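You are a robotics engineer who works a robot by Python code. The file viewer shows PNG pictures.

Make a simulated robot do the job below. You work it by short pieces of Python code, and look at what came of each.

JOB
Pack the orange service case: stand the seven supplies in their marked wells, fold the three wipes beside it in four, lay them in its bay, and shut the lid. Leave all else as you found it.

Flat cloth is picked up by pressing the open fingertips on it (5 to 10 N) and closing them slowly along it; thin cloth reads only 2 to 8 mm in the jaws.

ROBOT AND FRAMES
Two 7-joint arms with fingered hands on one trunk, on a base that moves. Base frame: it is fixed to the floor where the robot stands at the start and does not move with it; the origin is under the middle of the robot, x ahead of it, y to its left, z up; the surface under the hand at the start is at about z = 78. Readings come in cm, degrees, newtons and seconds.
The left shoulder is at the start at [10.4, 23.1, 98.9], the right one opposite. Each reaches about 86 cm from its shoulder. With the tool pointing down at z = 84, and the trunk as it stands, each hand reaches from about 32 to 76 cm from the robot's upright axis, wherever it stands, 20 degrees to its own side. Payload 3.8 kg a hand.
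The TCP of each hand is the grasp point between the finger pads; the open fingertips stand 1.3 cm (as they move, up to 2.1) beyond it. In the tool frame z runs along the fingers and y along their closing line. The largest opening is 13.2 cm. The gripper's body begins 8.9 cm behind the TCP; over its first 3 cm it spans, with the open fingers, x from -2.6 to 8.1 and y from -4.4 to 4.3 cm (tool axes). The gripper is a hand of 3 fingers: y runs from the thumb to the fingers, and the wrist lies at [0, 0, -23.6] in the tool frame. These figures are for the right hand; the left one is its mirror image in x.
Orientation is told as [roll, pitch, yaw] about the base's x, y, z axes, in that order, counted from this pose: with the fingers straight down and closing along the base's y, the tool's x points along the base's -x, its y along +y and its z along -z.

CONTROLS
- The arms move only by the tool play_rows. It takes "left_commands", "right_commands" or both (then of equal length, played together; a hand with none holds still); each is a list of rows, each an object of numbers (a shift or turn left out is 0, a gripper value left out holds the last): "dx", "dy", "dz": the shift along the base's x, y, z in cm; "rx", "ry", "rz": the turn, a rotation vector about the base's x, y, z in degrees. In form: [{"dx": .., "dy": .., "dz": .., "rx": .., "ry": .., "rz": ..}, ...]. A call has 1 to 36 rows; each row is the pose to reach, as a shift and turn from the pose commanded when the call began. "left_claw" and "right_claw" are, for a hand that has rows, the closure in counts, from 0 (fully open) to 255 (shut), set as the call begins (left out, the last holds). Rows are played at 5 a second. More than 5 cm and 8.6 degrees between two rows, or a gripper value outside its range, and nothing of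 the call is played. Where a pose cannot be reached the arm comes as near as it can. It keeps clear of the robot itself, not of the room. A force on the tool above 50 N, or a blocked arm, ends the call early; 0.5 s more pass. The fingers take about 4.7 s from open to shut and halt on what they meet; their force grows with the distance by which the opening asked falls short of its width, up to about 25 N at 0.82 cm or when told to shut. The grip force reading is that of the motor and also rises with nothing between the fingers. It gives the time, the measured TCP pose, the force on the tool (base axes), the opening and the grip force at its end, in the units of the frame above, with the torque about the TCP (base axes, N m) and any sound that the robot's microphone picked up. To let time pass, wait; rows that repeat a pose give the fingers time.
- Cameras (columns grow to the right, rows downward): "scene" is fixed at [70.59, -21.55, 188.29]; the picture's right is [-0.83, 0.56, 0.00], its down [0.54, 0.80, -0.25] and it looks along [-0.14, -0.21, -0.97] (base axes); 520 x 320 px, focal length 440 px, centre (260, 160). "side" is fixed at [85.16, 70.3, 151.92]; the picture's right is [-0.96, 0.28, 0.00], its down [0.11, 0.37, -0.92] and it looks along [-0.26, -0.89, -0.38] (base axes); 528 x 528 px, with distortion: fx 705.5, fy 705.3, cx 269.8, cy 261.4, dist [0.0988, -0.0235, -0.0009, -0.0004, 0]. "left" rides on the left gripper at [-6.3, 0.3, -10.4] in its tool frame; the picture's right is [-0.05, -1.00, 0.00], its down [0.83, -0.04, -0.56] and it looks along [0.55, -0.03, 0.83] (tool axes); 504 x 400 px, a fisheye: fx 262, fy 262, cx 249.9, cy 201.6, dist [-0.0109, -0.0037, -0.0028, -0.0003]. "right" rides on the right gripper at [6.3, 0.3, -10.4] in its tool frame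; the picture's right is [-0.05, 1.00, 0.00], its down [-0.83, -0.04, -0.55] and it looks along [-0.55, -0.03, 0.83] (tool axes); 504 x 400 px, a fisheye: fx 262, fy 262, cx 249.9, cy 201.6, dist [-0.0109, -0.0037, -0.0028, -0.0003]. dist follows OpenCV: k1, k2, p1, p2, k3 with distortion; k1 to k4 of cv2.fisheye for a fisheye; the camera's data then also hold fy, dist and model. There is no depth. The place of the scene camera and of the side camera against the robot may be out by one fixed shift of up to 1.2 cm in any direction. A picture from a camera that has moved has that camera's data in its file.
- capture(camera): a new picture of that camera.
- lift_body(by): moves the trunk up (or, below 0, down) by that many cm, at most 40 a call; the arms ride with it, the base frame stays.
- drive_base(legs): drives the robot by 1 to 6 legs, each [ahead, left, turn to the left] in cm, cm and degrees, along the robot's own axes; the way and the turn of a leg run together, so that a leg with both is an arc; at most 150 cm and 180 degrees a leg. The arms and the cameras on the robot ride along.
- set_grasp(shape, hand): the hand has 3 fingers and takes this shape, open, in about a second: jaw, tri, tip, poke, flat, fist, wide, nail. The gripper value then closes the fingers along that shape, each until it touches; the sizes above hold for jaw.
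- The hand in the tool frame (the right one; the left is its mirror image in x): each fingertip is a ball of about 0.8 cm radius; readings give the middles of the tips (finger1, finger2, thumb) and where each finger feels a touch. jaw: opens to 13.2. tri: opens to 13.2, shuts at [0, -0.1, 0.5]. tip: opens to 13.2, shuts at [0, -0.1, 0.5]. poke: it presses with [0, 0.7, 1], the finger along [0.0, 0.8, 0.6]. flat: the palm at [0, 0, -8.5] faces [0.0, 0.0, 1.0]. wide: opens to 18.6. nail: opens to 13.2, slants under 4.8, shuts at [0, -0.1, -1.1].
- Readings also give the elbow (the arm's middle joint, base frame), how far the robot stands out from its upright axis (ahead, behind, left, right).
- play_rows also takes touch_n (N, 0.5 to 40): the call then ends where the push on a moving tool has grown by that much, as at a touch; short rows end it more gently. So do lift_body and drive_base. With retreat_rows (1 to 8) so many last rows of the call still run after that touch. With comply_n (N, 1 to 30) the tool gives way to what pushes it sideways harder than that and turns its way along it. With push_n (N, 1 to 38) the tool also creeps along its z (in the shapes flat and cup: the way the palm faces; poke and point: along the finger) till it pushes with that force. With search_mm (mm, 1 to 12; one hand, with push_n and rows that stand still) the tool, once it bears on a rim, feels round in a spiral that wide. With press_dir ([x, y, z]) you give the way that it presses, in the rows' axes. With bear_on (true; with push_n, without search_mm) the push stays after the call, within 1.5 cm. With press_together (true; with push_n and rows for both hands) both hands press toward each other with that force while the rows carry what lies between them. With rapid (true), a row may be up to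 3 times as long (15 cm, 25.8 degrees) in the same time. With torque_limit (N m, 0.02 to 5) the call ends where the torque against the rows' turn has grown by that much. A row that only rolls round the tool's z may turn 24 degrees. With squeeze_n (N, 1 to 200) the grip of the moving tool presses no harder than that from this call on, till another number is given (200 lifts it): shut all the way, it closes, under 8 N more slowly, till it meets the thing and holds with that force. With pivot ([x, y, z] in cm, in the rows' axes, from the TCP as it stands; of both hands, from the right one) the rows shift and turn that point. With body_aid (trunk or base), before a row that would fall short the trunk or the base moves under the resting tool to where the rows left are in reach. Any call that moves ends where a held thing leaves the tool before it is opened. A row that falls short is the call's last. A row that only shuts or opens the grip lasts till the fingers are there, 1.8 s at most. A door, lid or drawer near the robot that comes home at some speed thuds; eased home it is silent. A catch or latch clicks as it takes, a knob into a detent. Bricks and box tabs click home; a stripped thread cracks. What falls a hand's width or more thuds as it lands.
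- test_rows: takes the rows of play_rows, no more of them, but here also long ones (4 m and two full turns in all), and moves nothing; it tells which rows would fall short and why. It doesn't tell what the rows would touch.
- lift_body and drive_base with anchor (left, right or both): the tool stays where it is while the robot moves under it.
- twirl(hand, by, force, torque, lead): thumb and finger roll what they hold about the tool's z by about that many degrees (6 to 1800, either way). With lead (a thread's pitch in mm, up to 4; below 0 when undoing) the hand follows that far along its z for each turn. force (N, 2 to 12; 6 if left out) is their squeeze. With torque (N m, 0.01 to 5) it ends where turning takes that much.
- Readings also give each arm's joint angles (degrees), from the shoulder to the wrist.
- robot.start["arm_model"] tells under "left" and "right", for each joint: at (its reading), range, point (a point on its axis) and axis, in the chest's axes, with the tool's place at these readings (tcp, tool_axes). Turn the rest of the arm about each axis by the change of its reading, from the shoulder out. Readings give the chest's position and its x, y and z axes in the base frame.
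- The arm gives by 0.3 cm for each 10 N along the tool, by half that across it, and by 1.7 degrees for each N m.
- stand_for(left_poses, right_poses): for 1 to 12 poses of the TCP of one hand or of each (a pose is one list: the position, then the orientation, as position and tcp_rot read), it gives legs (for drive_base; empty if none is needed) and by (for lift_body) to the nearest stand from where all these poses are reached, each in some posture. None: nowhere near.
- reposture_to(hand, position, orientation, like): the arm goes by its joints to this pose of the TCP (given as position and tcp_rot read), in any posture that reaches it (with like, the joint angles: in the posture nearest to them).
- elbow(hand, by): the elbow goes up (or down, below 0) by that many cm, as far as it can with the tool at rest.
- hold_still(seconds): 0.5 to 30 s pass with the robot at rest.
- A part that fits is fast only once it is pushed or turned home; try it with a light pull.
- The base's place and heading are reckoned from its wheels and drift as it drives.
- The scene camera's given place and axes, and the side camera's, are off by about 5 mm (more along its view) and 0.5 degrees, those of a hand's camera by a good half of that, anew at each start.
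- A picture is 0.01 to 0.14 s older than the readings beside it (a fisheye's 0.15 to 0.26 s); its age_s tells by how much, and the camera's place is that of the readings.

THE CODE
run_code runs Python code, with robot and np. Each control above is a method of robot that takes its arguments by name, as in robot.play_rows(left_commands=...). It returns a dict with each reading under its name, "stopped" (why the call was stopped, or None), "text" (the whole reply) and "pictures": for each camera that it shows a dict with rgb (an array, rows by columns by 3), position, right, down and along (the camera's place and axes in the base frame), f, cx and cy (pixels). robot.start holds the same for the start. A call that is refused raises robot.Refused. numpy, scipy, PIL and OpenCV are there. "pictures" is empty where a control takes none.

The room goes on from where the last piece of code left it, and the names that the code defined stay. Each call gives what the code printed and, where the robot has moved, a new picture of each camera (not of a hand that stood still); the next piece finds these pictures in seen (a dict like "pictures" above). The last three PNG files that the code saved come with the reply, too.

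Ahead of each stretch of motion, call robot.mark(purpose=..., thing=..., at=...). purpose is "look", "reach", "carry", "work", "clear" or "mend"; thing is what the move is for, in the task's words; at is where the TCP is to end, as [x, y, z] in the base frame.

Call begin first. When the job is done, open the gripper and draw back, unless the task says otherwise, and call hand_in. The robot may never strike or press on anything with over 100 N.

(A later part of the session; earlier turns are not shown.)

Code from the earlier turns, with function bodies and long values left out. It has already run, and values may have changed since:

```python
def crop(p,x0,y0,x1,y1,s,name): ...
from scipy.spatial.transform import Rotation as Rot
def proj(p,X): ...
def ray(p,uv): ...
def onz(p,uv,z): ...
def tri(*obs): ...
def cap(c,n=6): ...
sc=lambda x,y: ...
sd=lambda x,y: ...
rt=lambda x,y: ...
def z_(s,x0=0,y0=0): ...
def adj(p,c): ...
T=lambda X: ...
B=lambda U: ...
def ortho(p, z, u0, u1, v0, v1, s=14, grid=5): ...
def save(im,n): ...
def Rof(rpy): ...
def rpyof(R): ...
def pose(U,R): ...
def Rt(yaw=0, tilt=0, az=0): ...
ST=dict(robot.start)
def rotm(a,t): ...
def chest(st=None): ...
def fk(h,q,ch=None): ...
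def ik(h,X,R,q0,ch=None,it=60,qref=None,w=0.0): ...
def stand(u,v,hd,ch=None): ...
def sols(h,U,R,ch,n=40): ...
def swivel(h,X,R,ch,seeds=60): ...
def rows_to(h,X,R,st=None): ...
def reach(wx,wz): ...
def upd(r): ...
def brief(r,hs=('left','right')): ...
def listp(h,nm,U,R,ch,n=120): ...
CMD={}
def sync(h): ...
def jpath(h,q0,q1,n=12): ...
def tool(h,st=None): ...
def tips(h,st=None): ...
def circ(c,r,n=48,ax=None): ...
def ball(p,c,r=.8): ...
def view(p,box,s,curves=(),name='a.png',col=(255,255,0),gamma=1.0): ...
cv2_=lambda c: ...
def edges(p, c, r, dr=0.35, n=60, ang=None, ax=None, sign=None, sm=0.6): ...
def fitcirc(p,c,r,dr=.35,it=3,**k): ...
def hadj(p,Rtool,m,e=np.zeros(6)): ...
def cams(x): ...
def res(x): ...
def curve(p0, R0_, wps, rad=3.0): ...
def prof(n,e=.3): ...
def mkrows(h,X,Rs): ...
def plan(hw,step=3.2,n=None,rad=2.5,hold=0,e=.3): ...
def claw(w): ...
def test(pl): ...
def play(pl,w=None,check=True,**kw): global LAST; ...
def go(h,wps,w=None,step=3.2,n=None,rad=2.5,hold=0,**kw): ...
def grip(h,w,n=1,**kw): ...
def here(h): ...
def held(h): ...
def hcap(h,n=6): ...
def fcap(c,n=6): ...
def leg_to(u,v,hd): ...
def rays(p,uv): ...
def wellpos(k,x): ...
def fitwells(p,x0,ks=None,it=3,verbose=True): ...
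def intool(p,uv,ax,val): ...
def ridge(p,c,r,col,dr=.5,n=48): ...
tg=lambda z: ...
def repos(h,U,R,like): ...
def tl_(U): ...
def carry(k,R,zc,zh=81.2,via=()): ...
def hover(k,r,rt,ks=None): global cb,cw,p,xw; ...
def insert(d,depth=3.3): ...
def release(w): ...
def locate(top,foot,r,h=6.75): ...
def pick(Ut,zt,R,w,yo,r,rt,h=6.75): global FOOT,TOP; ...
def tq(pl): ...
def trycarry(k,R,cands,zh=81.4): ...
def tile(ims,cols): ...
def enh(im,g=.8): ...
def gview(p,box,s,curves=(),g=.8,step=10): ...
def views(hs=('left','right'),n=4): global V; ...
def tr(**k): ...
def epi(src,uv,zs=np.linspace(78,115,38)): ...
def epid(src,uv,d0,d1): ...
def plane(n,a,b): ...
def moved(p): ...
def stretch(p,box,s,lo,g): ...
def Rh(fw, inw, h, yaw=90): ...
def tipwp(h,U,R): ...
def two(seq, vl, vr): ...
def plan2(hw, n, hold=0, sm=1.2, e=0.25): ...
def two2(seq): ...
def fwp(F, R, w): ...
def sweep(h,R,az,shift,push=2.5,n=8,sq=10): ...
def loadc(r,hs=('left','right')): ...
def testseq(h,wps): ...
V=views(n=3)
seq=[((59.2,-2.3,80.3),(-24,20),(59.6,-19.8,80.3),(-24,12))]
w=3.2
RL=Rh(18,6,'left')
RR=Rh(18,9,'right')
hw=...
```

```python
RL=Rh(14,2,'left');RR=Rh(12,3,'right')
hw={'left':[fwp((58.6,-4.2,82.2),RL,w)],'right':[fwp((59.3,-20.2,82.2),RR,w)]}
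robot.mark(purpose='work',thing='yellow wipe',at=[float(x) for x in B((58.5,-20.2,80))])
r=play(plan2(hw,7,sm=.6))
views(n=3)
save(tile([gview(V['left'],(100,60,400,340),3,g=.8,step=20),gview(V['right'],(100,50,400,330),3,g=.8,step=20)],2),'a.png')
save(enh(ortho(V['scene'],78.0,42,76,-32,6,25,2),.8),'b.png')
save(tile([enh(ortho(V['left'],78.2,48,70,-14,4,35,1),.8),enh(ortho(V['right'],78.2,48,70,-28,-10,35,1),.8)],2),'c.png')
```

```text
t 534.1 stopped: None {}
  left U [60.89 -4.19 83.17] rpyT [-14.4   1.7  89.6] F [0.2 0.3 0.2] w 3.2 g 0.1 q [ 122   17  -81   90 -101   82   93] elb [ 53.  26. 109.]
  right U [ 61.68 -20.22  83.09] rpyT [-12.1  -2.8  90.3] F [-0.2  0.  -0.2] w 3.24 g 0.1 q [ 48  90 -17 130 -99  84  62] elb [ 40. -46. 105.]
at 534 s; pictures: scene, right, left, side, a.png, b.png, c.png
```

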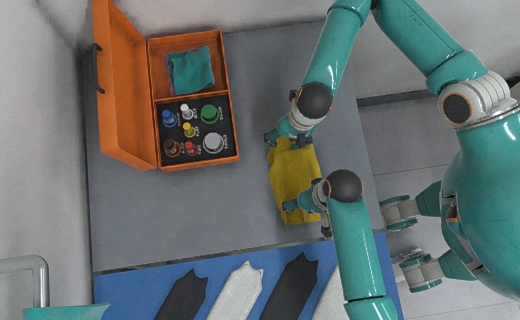

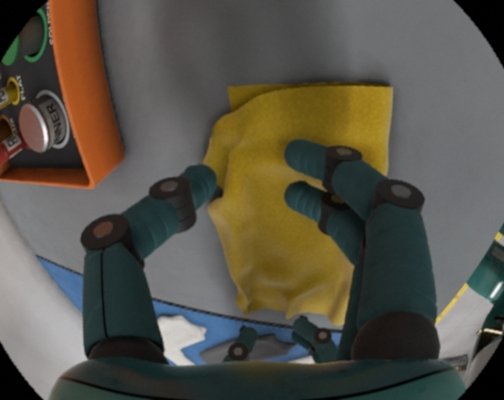

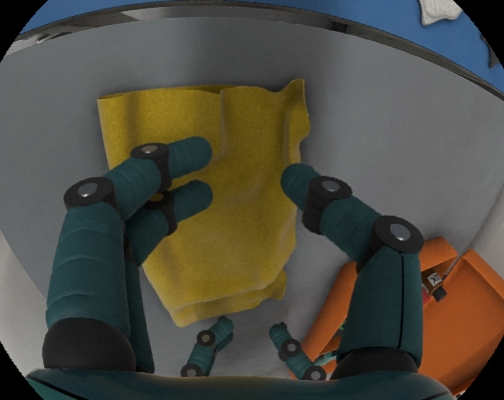

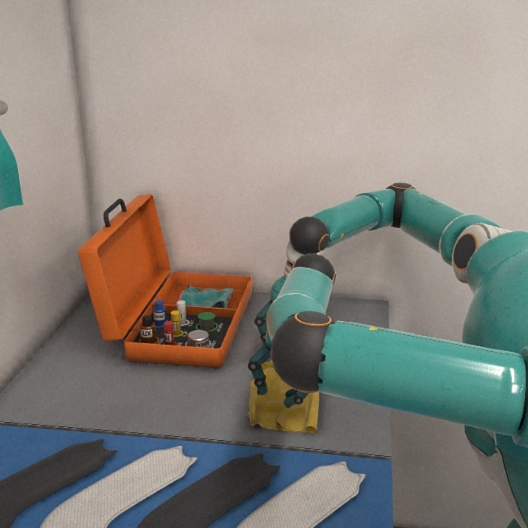

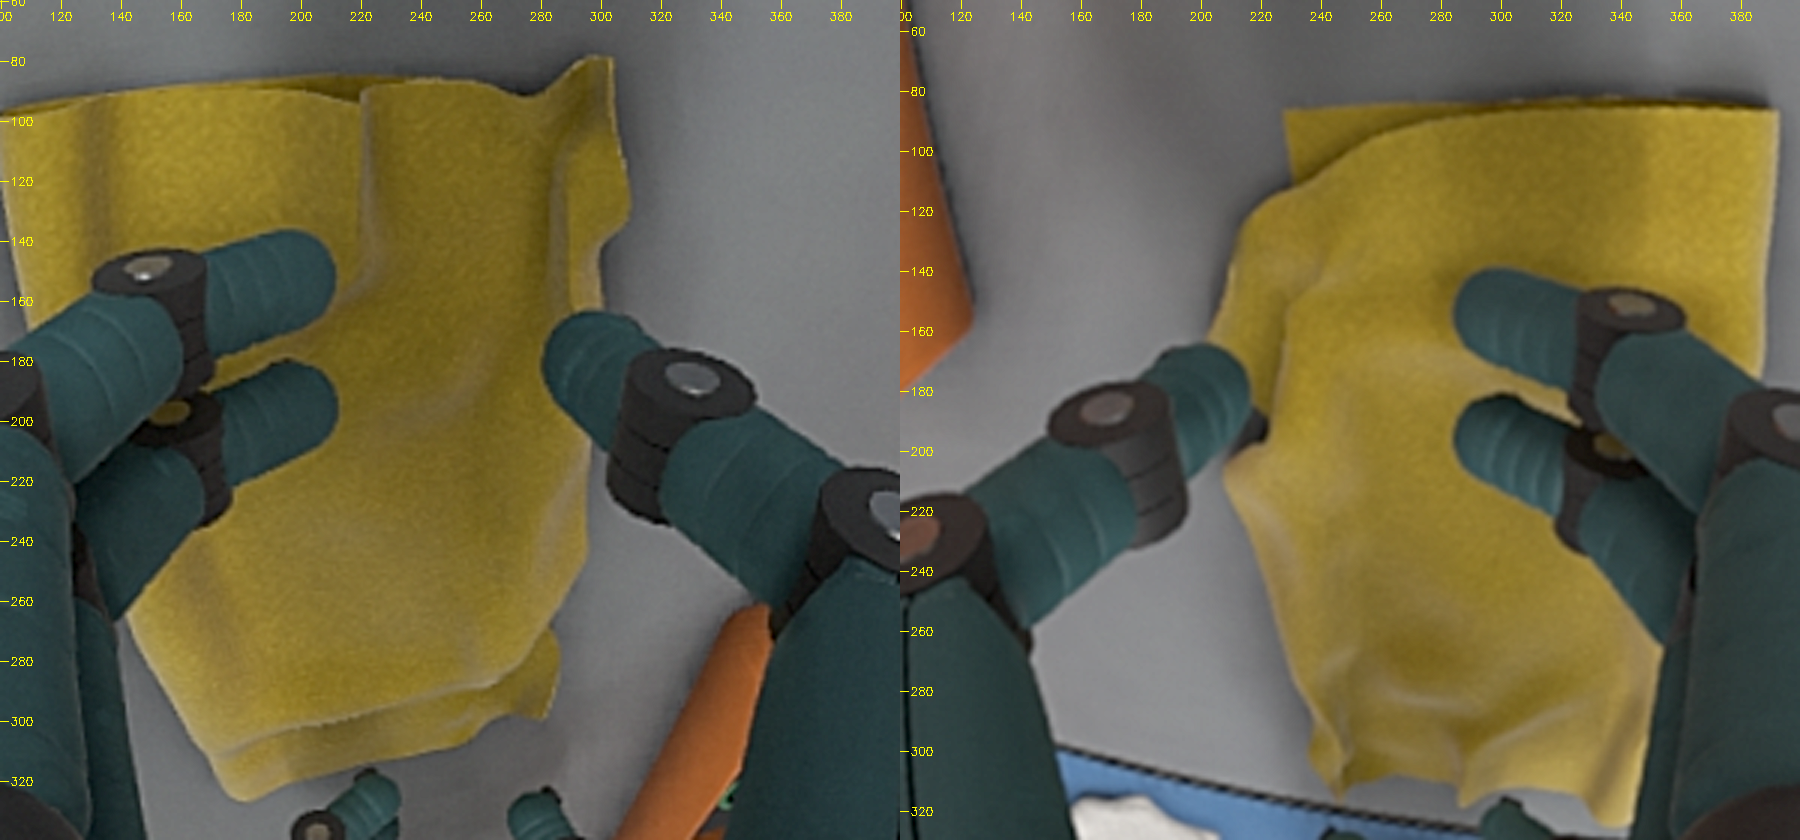

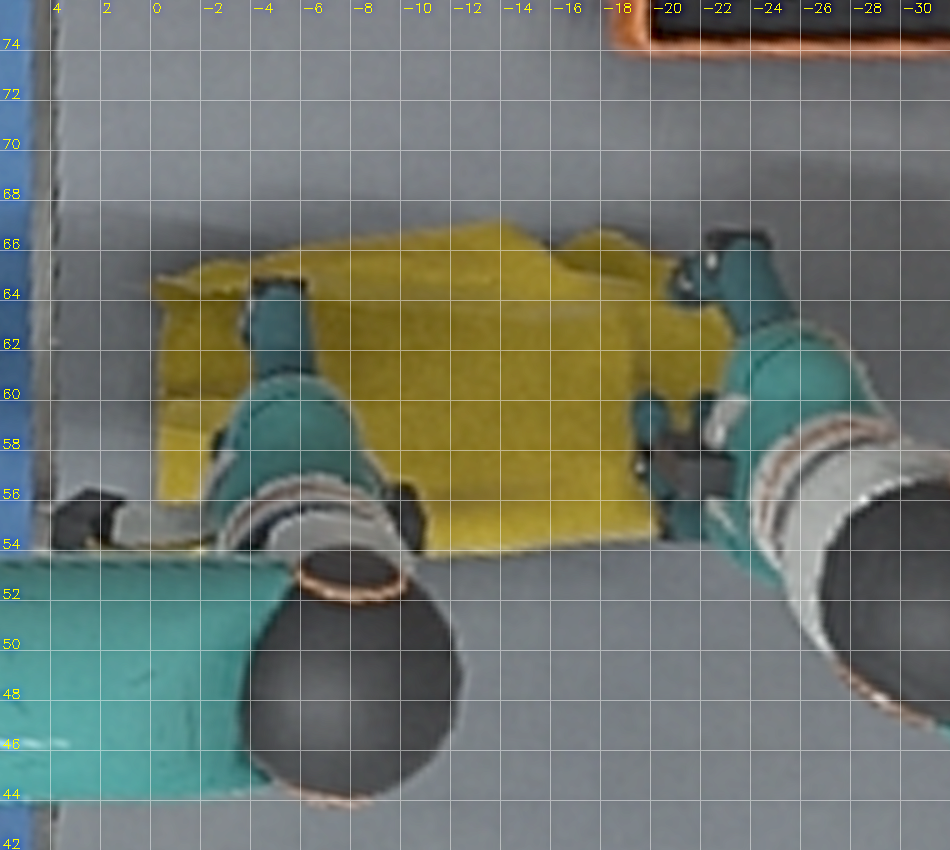

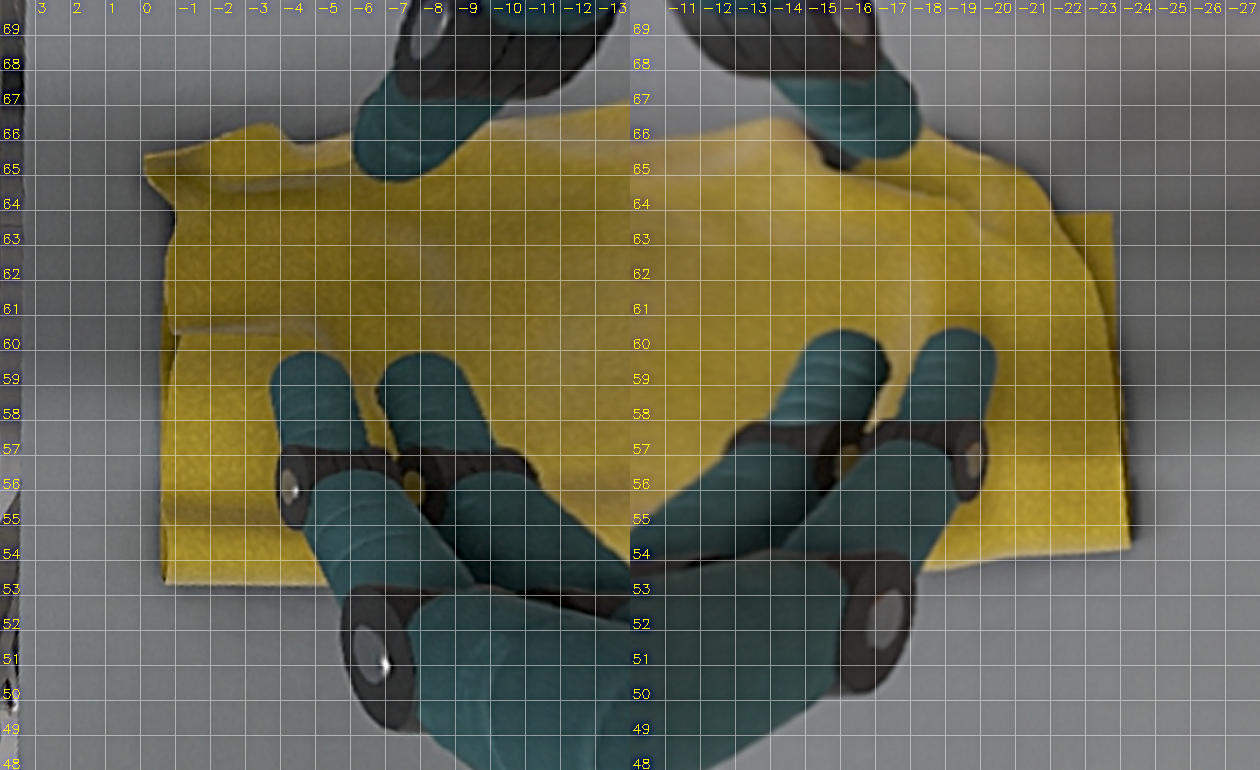

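```python
views(n=8)
save(gview(V['right'],(180,75,300,235),7,g=.55),'a.png')
save(gview(V['left'],(230,225,320,315),11,g=.55),'b.png')
```

```text
at 534 s; pictures: a.png, b.png
```

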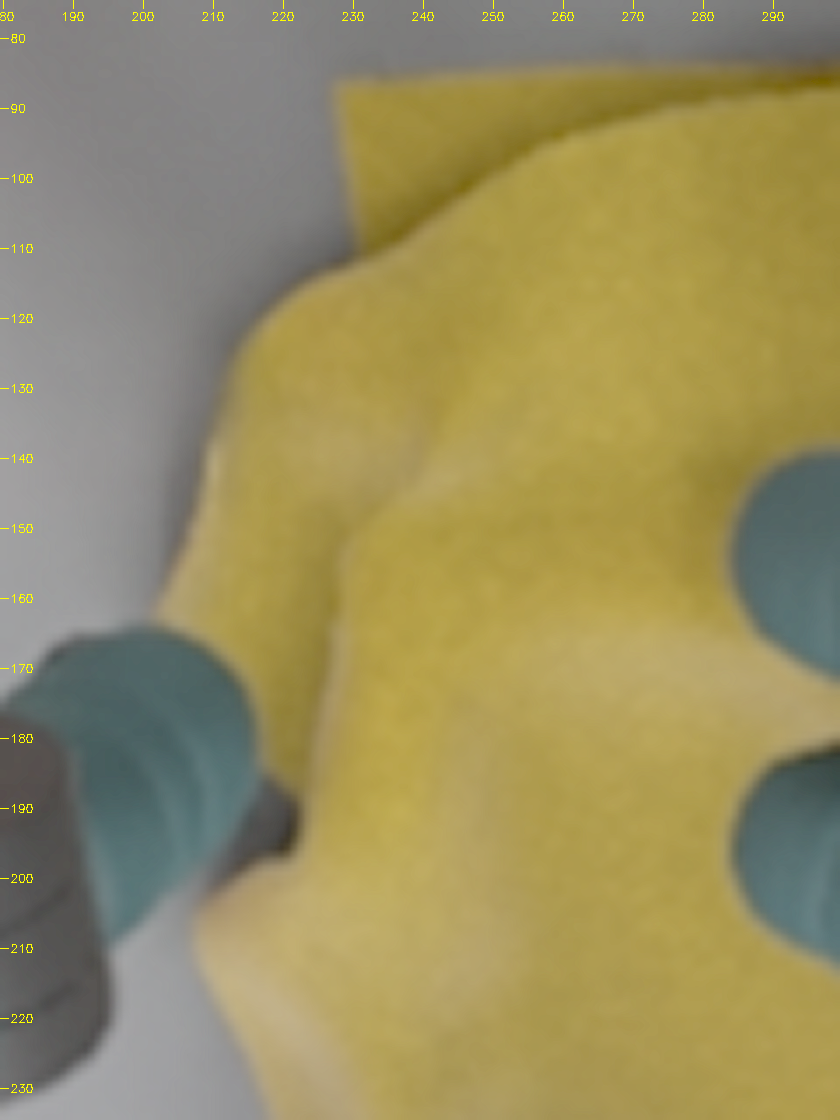

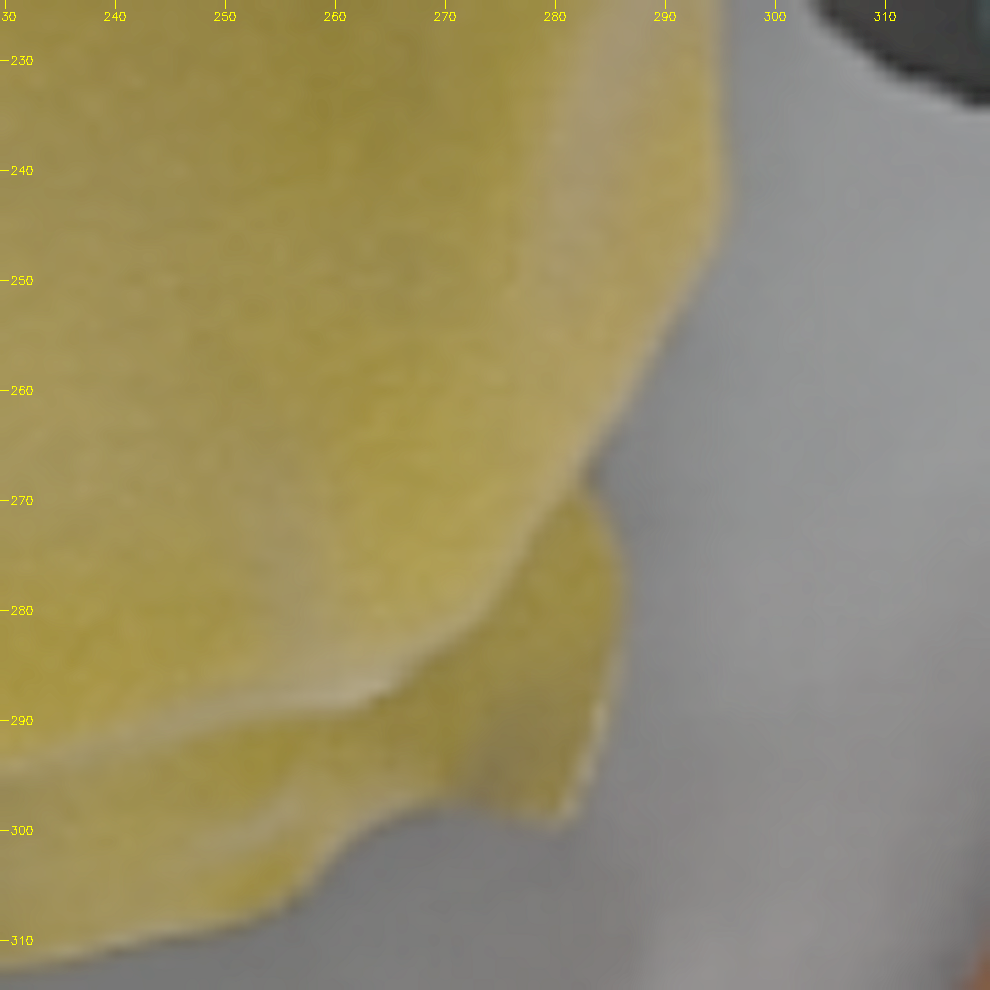

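```python
hw={'left':[fwp((58.6,-4.0,79.75),RL,w)],'right':[fwp((60.2,-21.0,79.8),Rh(12,1,'right'),w)]}
r=play(plan2(hw,4,sm=.6))
for h in('left','right'):
    p=here(h);r=go(h,[(p+np.array([0,0,-1.2]),None)],n=3,touch_n=1.5)
    print(np.array([T(x) for x in tips(h)]).round(2))
pl={}
for h,d in(('left',(-3.3,.1)),('right',(-2.8,-1.0))):
    p=here(h);X=np.array([B(p+np.array([d[0]*s,d[1]*s,-.02])) for s in np.linspace(1/7,1,7)]);pl[h]=(X,Rot.from_matrix([CMD[h][1]]*7))
r=play(pl,check=False,push_n=2.2)
views(n=3)
save(tile([gview(V['left'],(100,60,400,340),3,g=.8,step=20),gview(V['right'],(100,50,400,330),3,g=.8,step=20)],2),'a.png')
save(enh(ortho(V['scene'],78.0,42,76,-32,6,25,2),.8),'b.png')
save(tile([enh(ortho(V['left'],78.2,48,70,-14,4,35,1),.8),enh(ortho(V['right'],78.2,48,70,-28,-10,35,1),.8)],2),'c.png')
```

```text
t 535.3 stopped: None {}
  left U [60.9  -4.   80.71] rpyT [-14.3   1.7  89.6] F [-0.3 -0.   0.2] w 3.2 g 0.1 q [ 120   17  -83   90 -103   80   93] elb [ 53.  26. 108.]
  right U [ 62.54 -20.95  80.75] rpyT [-12.3  -1.   89.9] F [-0.  -0.1  0. ] w 3.24 g 0.0 q [  48   87  -20  129 -104   84   61] elb [ 40. -46. 103.]
t 536.6 stopped: stopped in row 3 (left hand): the force on the tool changed by as much as was asked; the commanded pose now lies on the row's line, as far along as the tool got {}
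  left U [60.86 -4.01 79.93] rpyT [-14.3   1.7  89.6] F [-0.2  0.1  0.7] w 3.17 g 0.1 q [ 119   16  -84   90 -104   80   94] elb [ 53.  26. 107.]
[[58.64 -2.71 78.86]
 [58.66 -5.21 78.9 ]
 [63.39 -4.03 80.19]]
t 537.9 stopped: stopped in row 3 (right hand): the force on the tool changed by as much as was asked; the commanded pose now lies on the row's line, as far along as the tool got {}
  right U [ 62.48 -20.89  79.88] rpyT [-12.2  -1.   89.9] F [-0.5 -0.4  0.8] w 3.29 g 0.1 q [  47   86  -21  129 -106   84   62] elb [ 40. -46. 103.]
[[ 60.23 -22.08  78.82]
 [ 60.31 -19.69  79.02]
 [ 65.03 -20.89  79.98]]
t 539.8 stopped: None {}
  left U [57.69 -3.89 79.79] rpyT [-14.4   1.8  89.6] F [ 2.  -0.3  6.3] w 3.11 g 0.2 q [ 119   17  -84   96 -105   81  100] elb [ 53.  26. 107.]
  right U [ 59.8 -21.9  79.8] rpyT [-12.3  -1.1  89.9] F [2.1 0.3 5.6] w 3.25 g 0.1 q [  39   93  -16  133 -104   78   64] elb [ 38. -47. 106.]
at 540 s; pictures: scene, right, left, side, a.png, b.png, c.png
```

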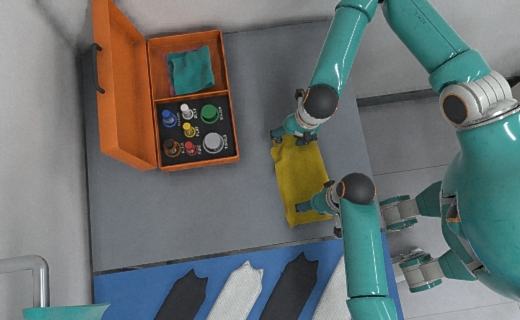

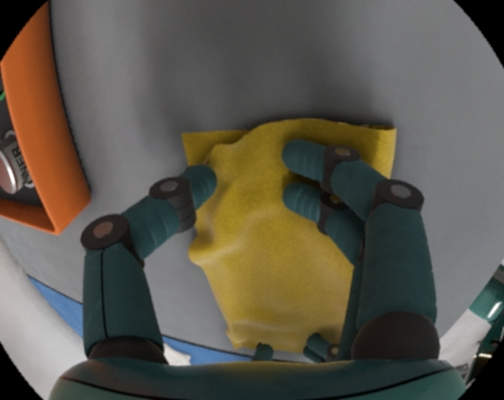

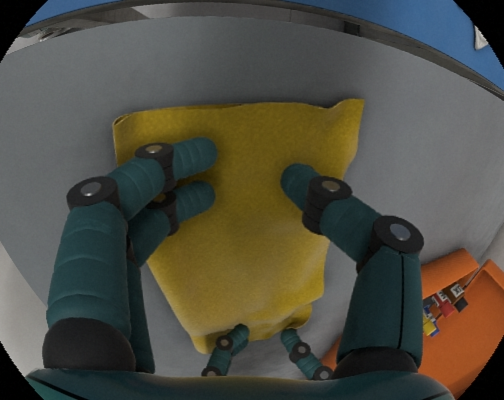

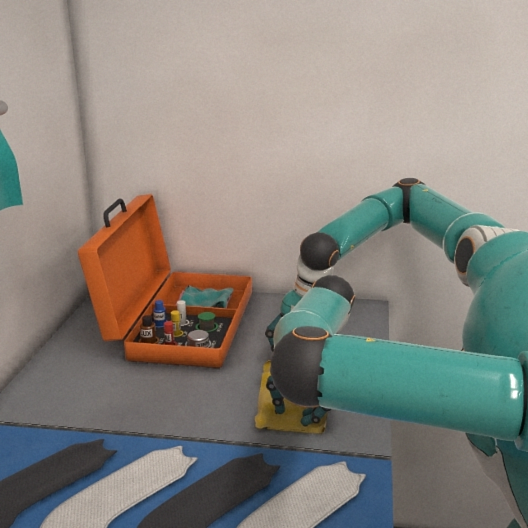

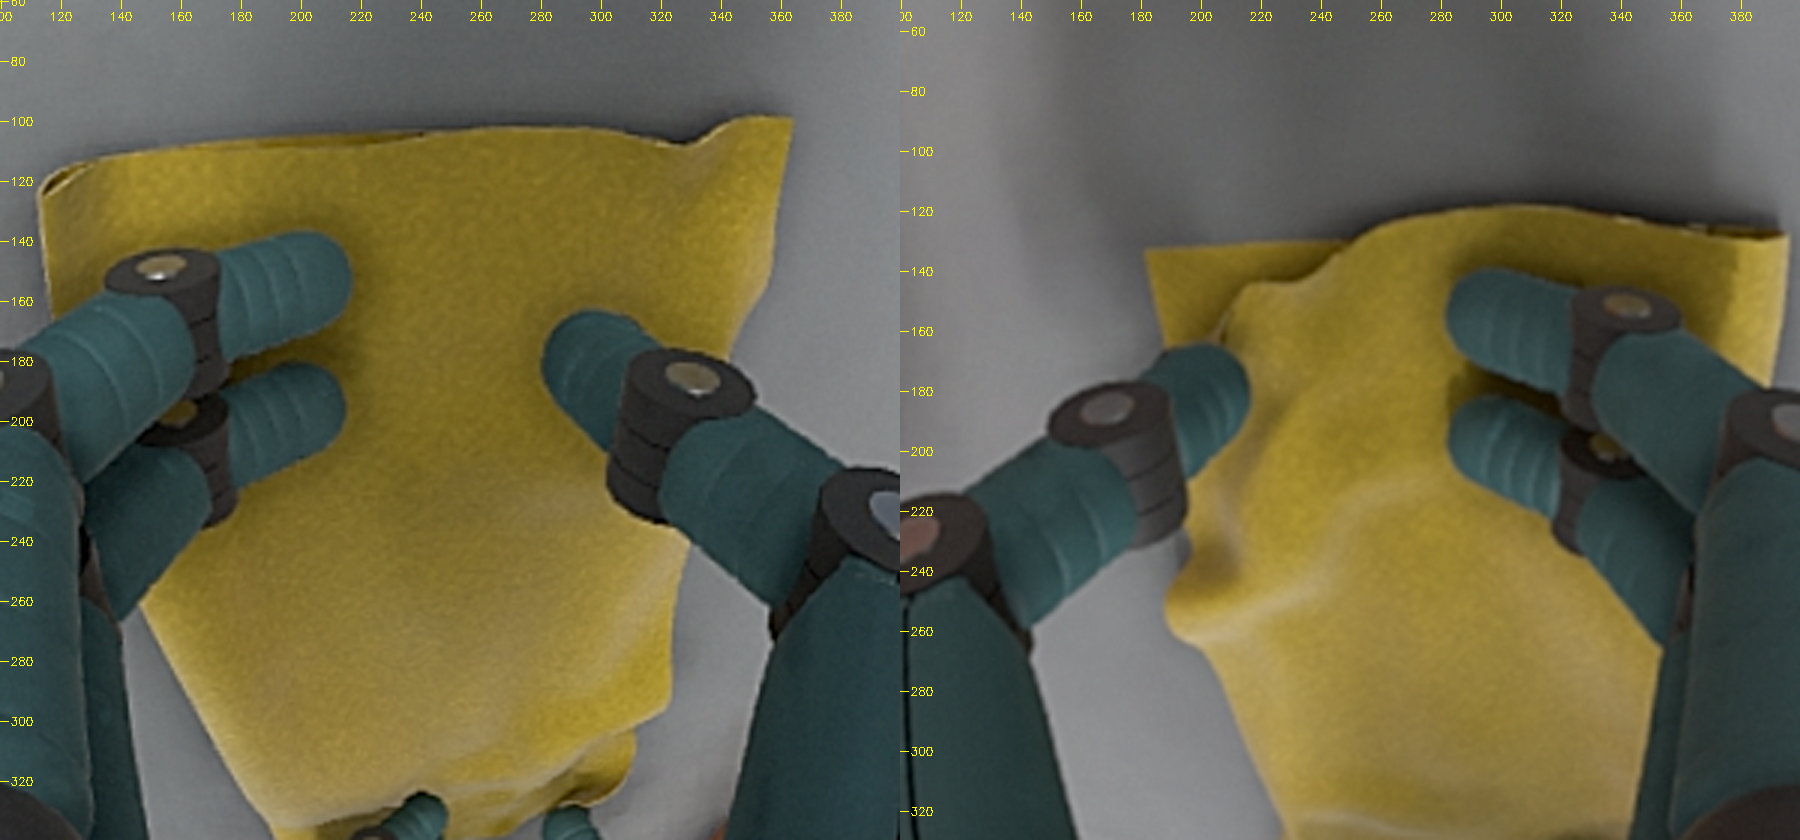

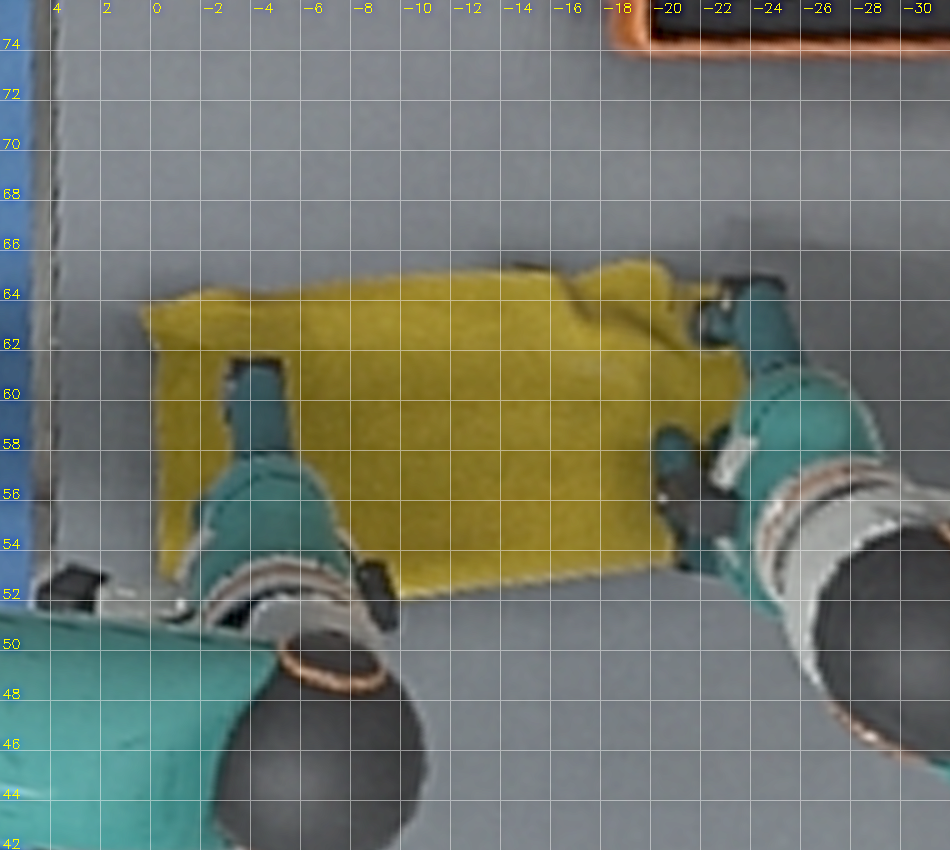

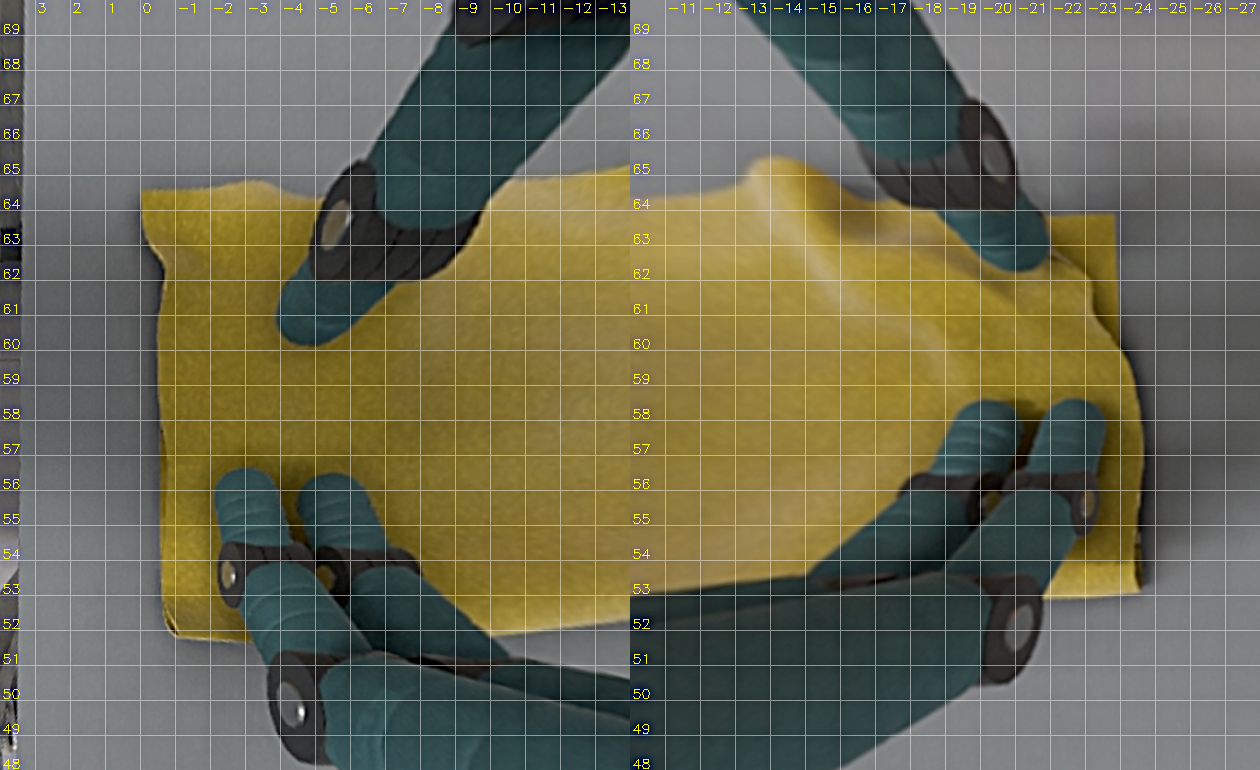

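```python
pl={}
for h,d in(('left',(-1.8,0)),('right',(-.6,0))):
    p=here(h);X=np.array([B(p+np.array([d[0]*s,d[1]*s,.03])) for s in np.linspace(1/4,1,4)]);pl[h]=(X,Rot.from_matrix([CMD[h][1]]*4))
r=play(pl,check=False,push_n=2.2,press_dir=[0,0,-1])
views(n=3)
save(enh(ortho(V['scene'],78.0,42,76,-32,6,25,2),.8),'b.png')
save(tile([enh(ortho(V['left'],78.2,48,70,-14,4,35,1),.8),enh(ortho(V['right'],78.2,48,70,-28,-10,35,1),.8)],2),'c.png')
```

```text
t 541.1 stopped: None {}
  left U [55.88 -3.86 80.03] rpyT [-14.3   1.7  89.6] F [ 0.9 -0.3  3.8] w 3.24 g 0.1 q [ 120   17  -84  100 -105   82  103] elb [ 53.  26. 107.]
  right U [ 59.2  -21.92  79.95] rpyT [-12.1  -1.   89.8] F [ 0.8 -0.4  2.9] w 3.4 g 0.0 q [  38   94  -16  134 -104   77   64] elb [ 38. -47. 106.]
at 541 s; pictures: scene, right, left, side, b.png, c.png
```

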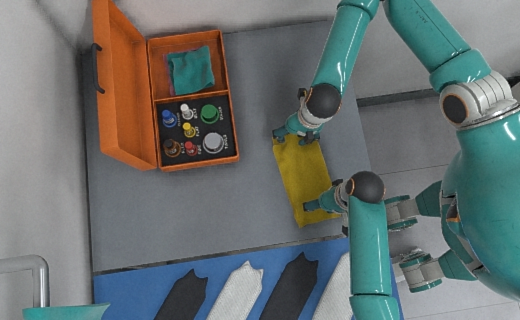

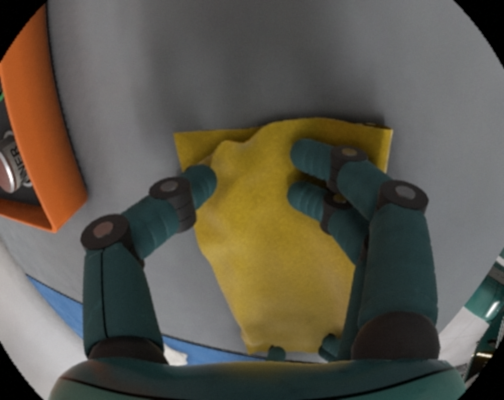

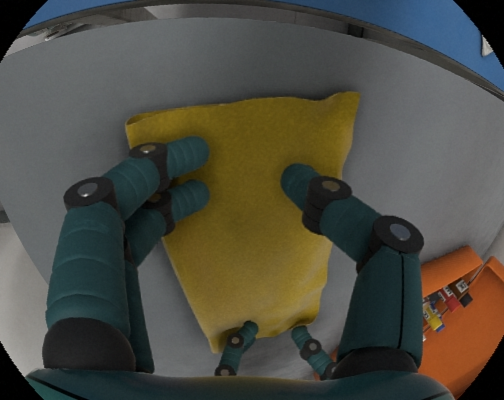

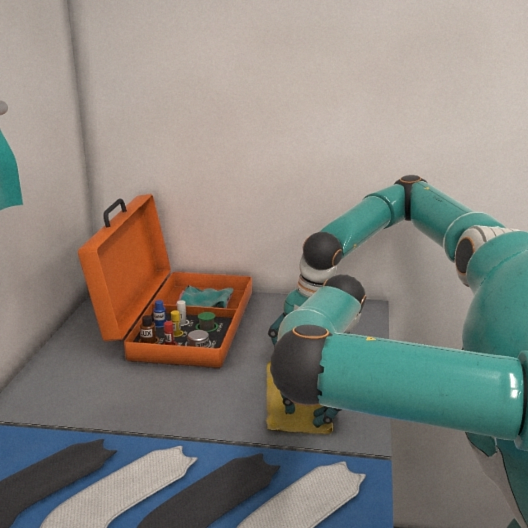

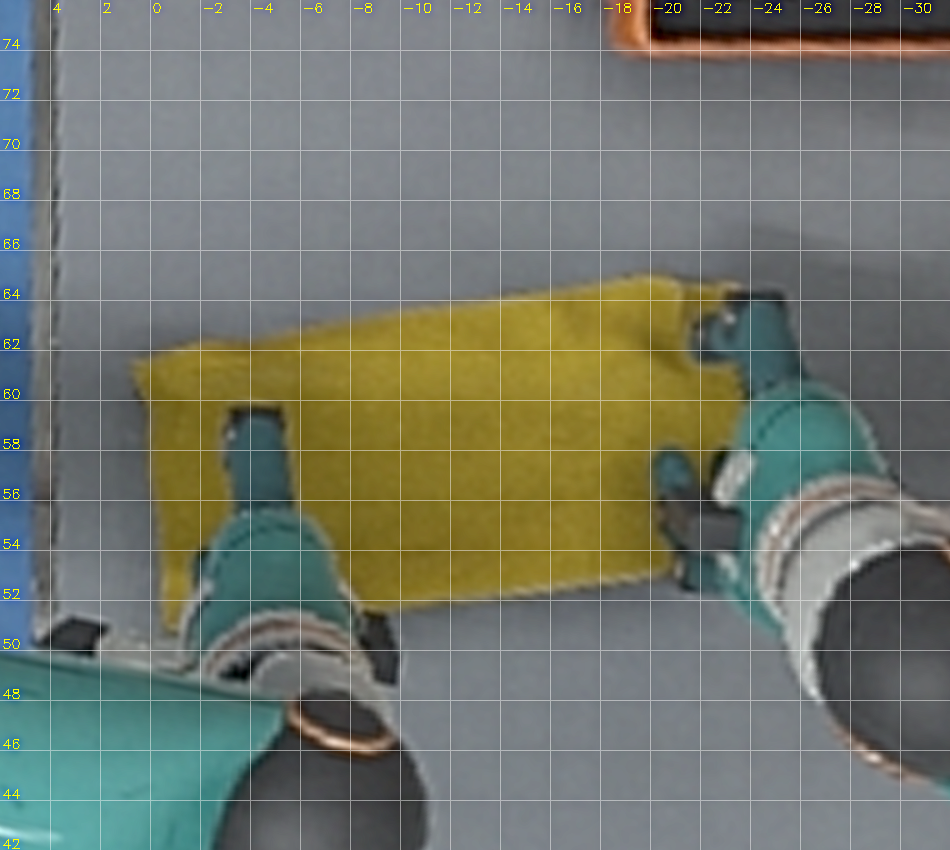

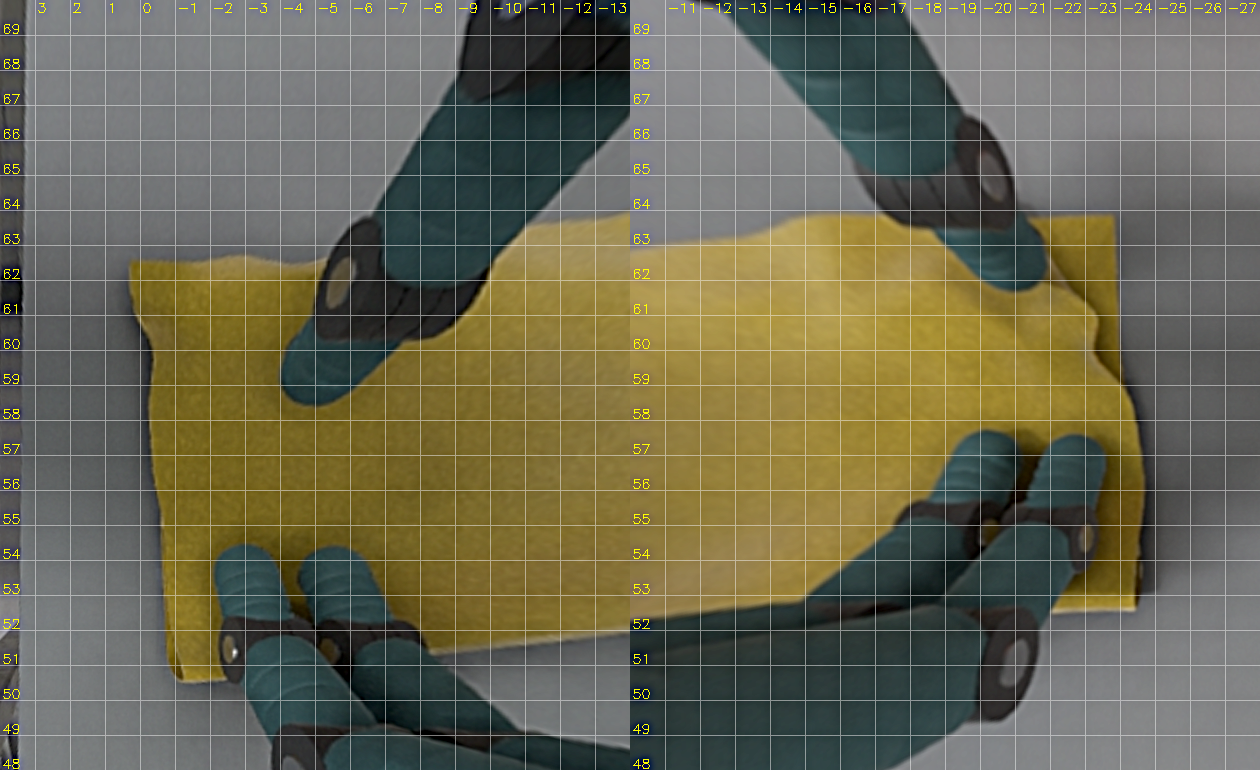

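```python
robot.mark(purpose='clear',thing='yellow wipe',at=[float(x) for x in B((63,19,92))])
pl=plan({'left':[((56,-3.5,84),None),((59,6,90),Rt(87,18,-60)),((63,19,92),Rt(85,23,-102))],'right':[((59.2,-22,83.5),None),((59,-22.3,86),Rt(100,8,0))]},n=12)
r=play(pl)
R=Rt(187,4.2,105)
wp=fwp((58.5,-25.9,82.5),R,5.2);print(wp[0])
q,e=ik('right',B(wp[0]),R,[100,100,-80,130,-88,70,-35]);print(np.round(q),e)
```

```text
t 544.0 stopped: None {}
  left U [62.95 18.96 91.89] rpyT [ 3.2 22.8 85.7] F [-0.2  0.2  0.1] w 3.21 g 0.1 q [106  60 -61  99 -70  84  51] elb [ 46.  50. 109.]
  right U [ 58.96 -22.32  85.88] rpyT [-7.9  1.2 99.9] F [ 0.   0.2 -0.4] w 3.22 g 0.0 q [ 45  98 -11 132 -89  85  50] elb [ 38. -47. 109.]
[ 58.1  -22.57  83.25]
[100. 105. -80. 128. -80.  72. -45.] 0.0024450042484489044
at 544 s; pictures: scene, right, left, side
```

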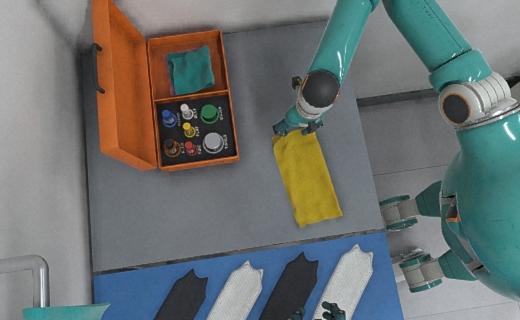

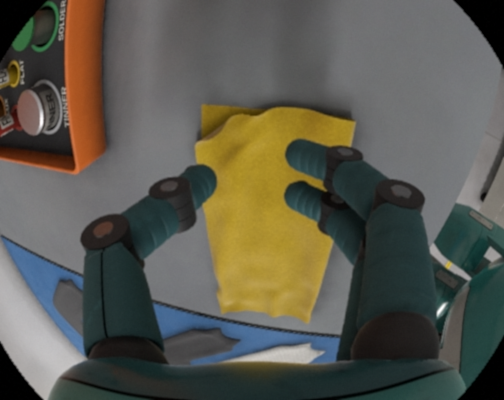

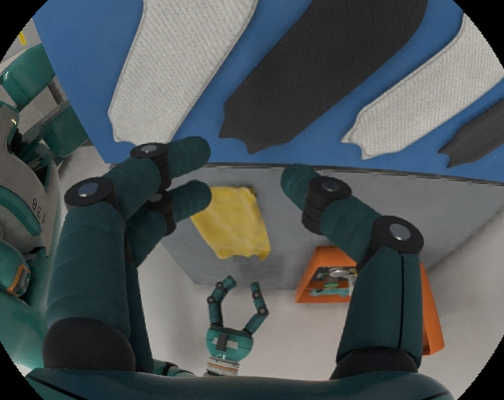

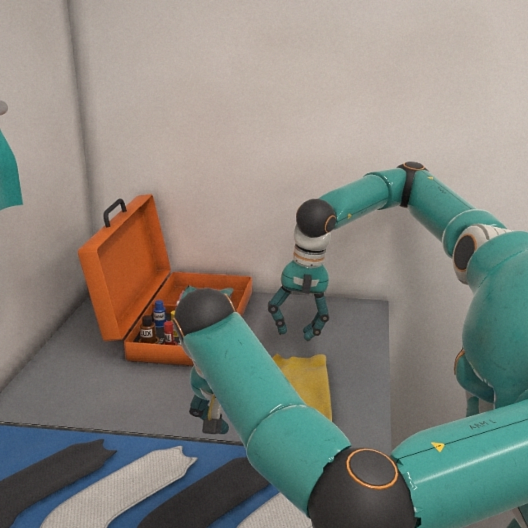

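```python
jpath('right',ST['right_joint angles'],q,8)
views(('right',),n=4)
save(enh(ortho(V['right'],78.1,48,70,-30,-12,45,1),.8),'a.png')
save(enh(ortho(V['scene'],78.0,42,76,-32,6,25,2),.8),'b.png')
```

```text
tcp [ 59. -22.  86.] z [ 0.1  0.  -1. ] elb [ 38. -47. 109.] wr [ 56. -22. 109.]
  tcp [ 59. -22.  85.] z [ 0.1  0.  -1. ] elb [ 39. -46. 110.] wr [ 56. -22. 109.]
  tcp [ 59. -22.  85.] z [ 0.1  0.  -1. ] elb [ 39. -46. 111.] wr [ 57. -22. 108.]
  tcp [ 59. -22.  84.] z [ 0.1  0.  -1. ] elb [ 40. -46. 112.] wr [ 57. -22. 108.]
  tcp [ 59. -22.  84.] z [ 0.  0. -1.] elb [ 40. -46. 113.] wr [ 58. -22. 108.]
  tcp [ 58. -22.  84.] z [ 0.  0. -1.] elb [ 40. -46. 113.] wr [ 58. -23. 107.]
  tcp [ 58. -22.  84.] z [-0.   0.1 -1. ] elb [ 39. -45. 114.] wr [ 58. -23. 107.]
  tcp [ 58. -23.  83.] z [-0.   0.1 -1. ] elb [ 39. -46. 115.] wr [ 59. -24. 107.]
at 544 s; pictures: a.png, b.png
```

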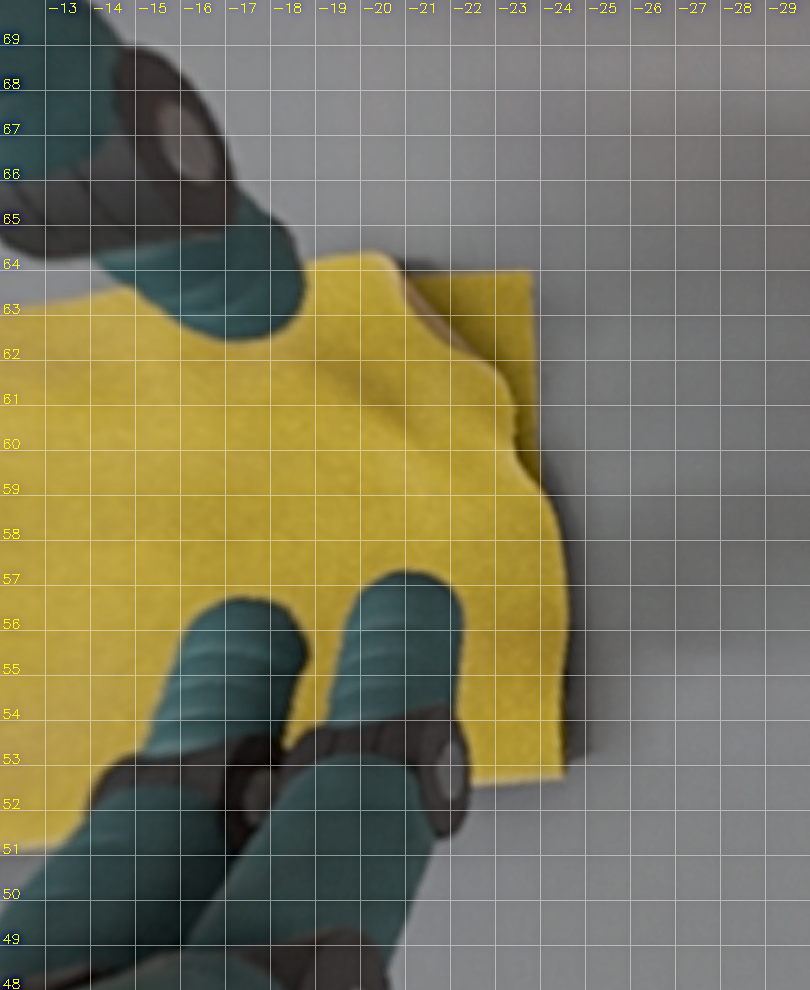

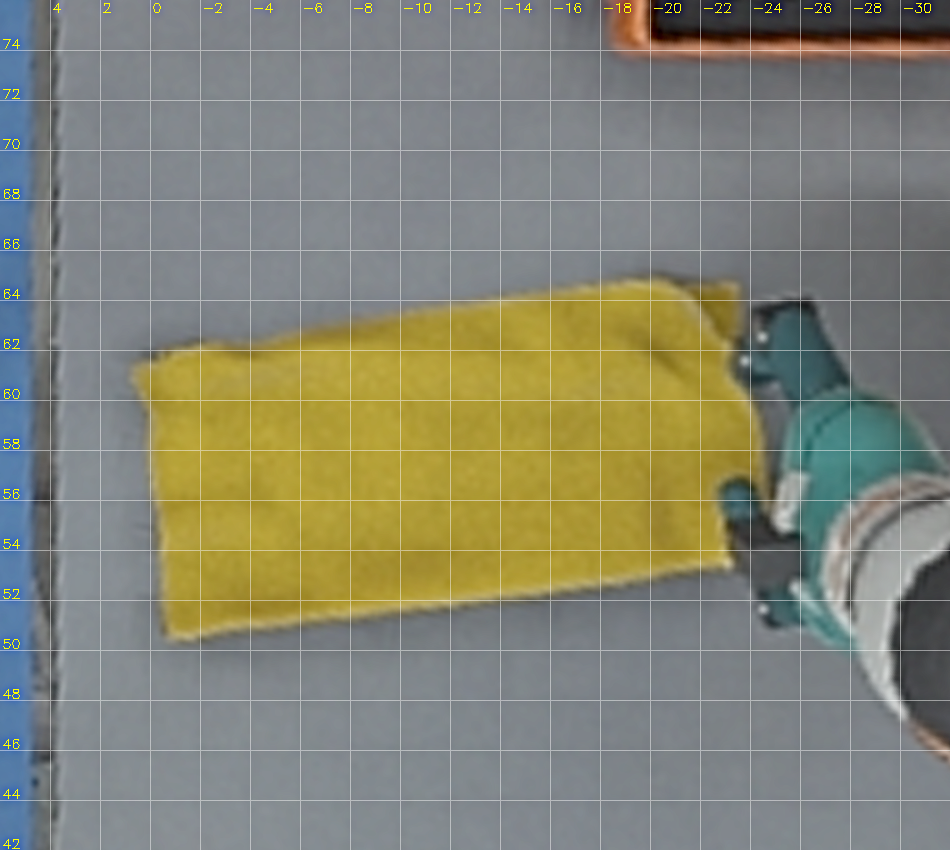

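```python
robot.mark(purpose='reach',thing='yellow wipe',at=[float(x) for x in B((57.5,-17.7,79.6))])
r=repos('right',wp[0],R,[100,105,-80,128,-80,72,-45])
w2=fwp((58.5,-25.7,79.3),R,5.2)
r=go('right',[w2],w=5.2,n=6)
p=here('right')
r=go('right',[(p+np.array([0,0,-1.1]),R)],n=3,touch_n=2)
print(np.array([T(x) for x in tips('right')]).round(2))
p=here('right');dd=np.array([np.cos(np.radians(97)),np.sin(np.radians(97)),0])
X=np.array([B(p+dd*5.0*s+np.array([0,0,-.04])) for s in np.linspace(1/11,1,11)])
r=play({'right':(X,Rot.from_matrix([R]*len(X)))},check=False,push_n=3,bear_on=True)
print(np.array([T(x) for x in tips('right')]).round(2))
views()
p=V['right']
save(gview(p,(60,30,400,300),3.5,g=.7,step=20),'a.png')
save(enh(ortho(V['scene'],78.0,44,70,-30,6,25,2),.8),'b.png')
save(gview(V['left'],(170,170,290,290),8,g=.7),'c.png')
```

```text
t 546.6 stopped: None {}
  right U [ 58.1  -22.57  83.26] rpyT [  -4.2   -0.8 -172.9] F [-0.4 -0.1 -0.2] w 3.22 g 0.1 q [ 91 105 -70 127 -80  73 -45] elb [ 39. -46. 114.]
t 548.1 stopped: None {}
  right U [ 58.11 -22.36  80.01] rpyT [  -4.2   -0.8 -173. ] F [-0.1 -0.   0. ] w 5.12 g 0.0 q [ 87 102 -72 127 -84  69 -43] elb [ 40. -45. 113.]
t 549.3 stopped: stopped in row 3 (right hand): the force on the tool changed by as much as was asked; the commanded pose now lies on the row's line, as far along as the tool got {}
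  right U [ 58.12 -22.33  79.55] rpyT [  -4.2   -0.7 -173. ] F [-0.  -0.1  0.7] w 5.12 g 0.0 q [ 93 102 -79 127 -85  68 -43] elb [ 40. -45. 113.]
[[ 59.79 -25.48  78.78]
 [ 57.35 -25.82  78.73]
 [ 57.77 -18.92  79.47]]
t 552.0 stopped: None {}
  right U [ 57.52 -17.44  79.51] rpyT [  -3.9   -0.3 -173. ] F [-0.4  0.1  1.4] w 5.12 g 0.0 q [ 95  95 -77 130 -88  70 -32] elb [ 43. -44. 112.]
[[ 59.2  -20.6   78.76]
 [ 56.69 -20.81  78.85]
 [ 57.17 -14.04  79.41]]
at 552 s; pictures: scene, right, side, a.png, b.png, c.png
```

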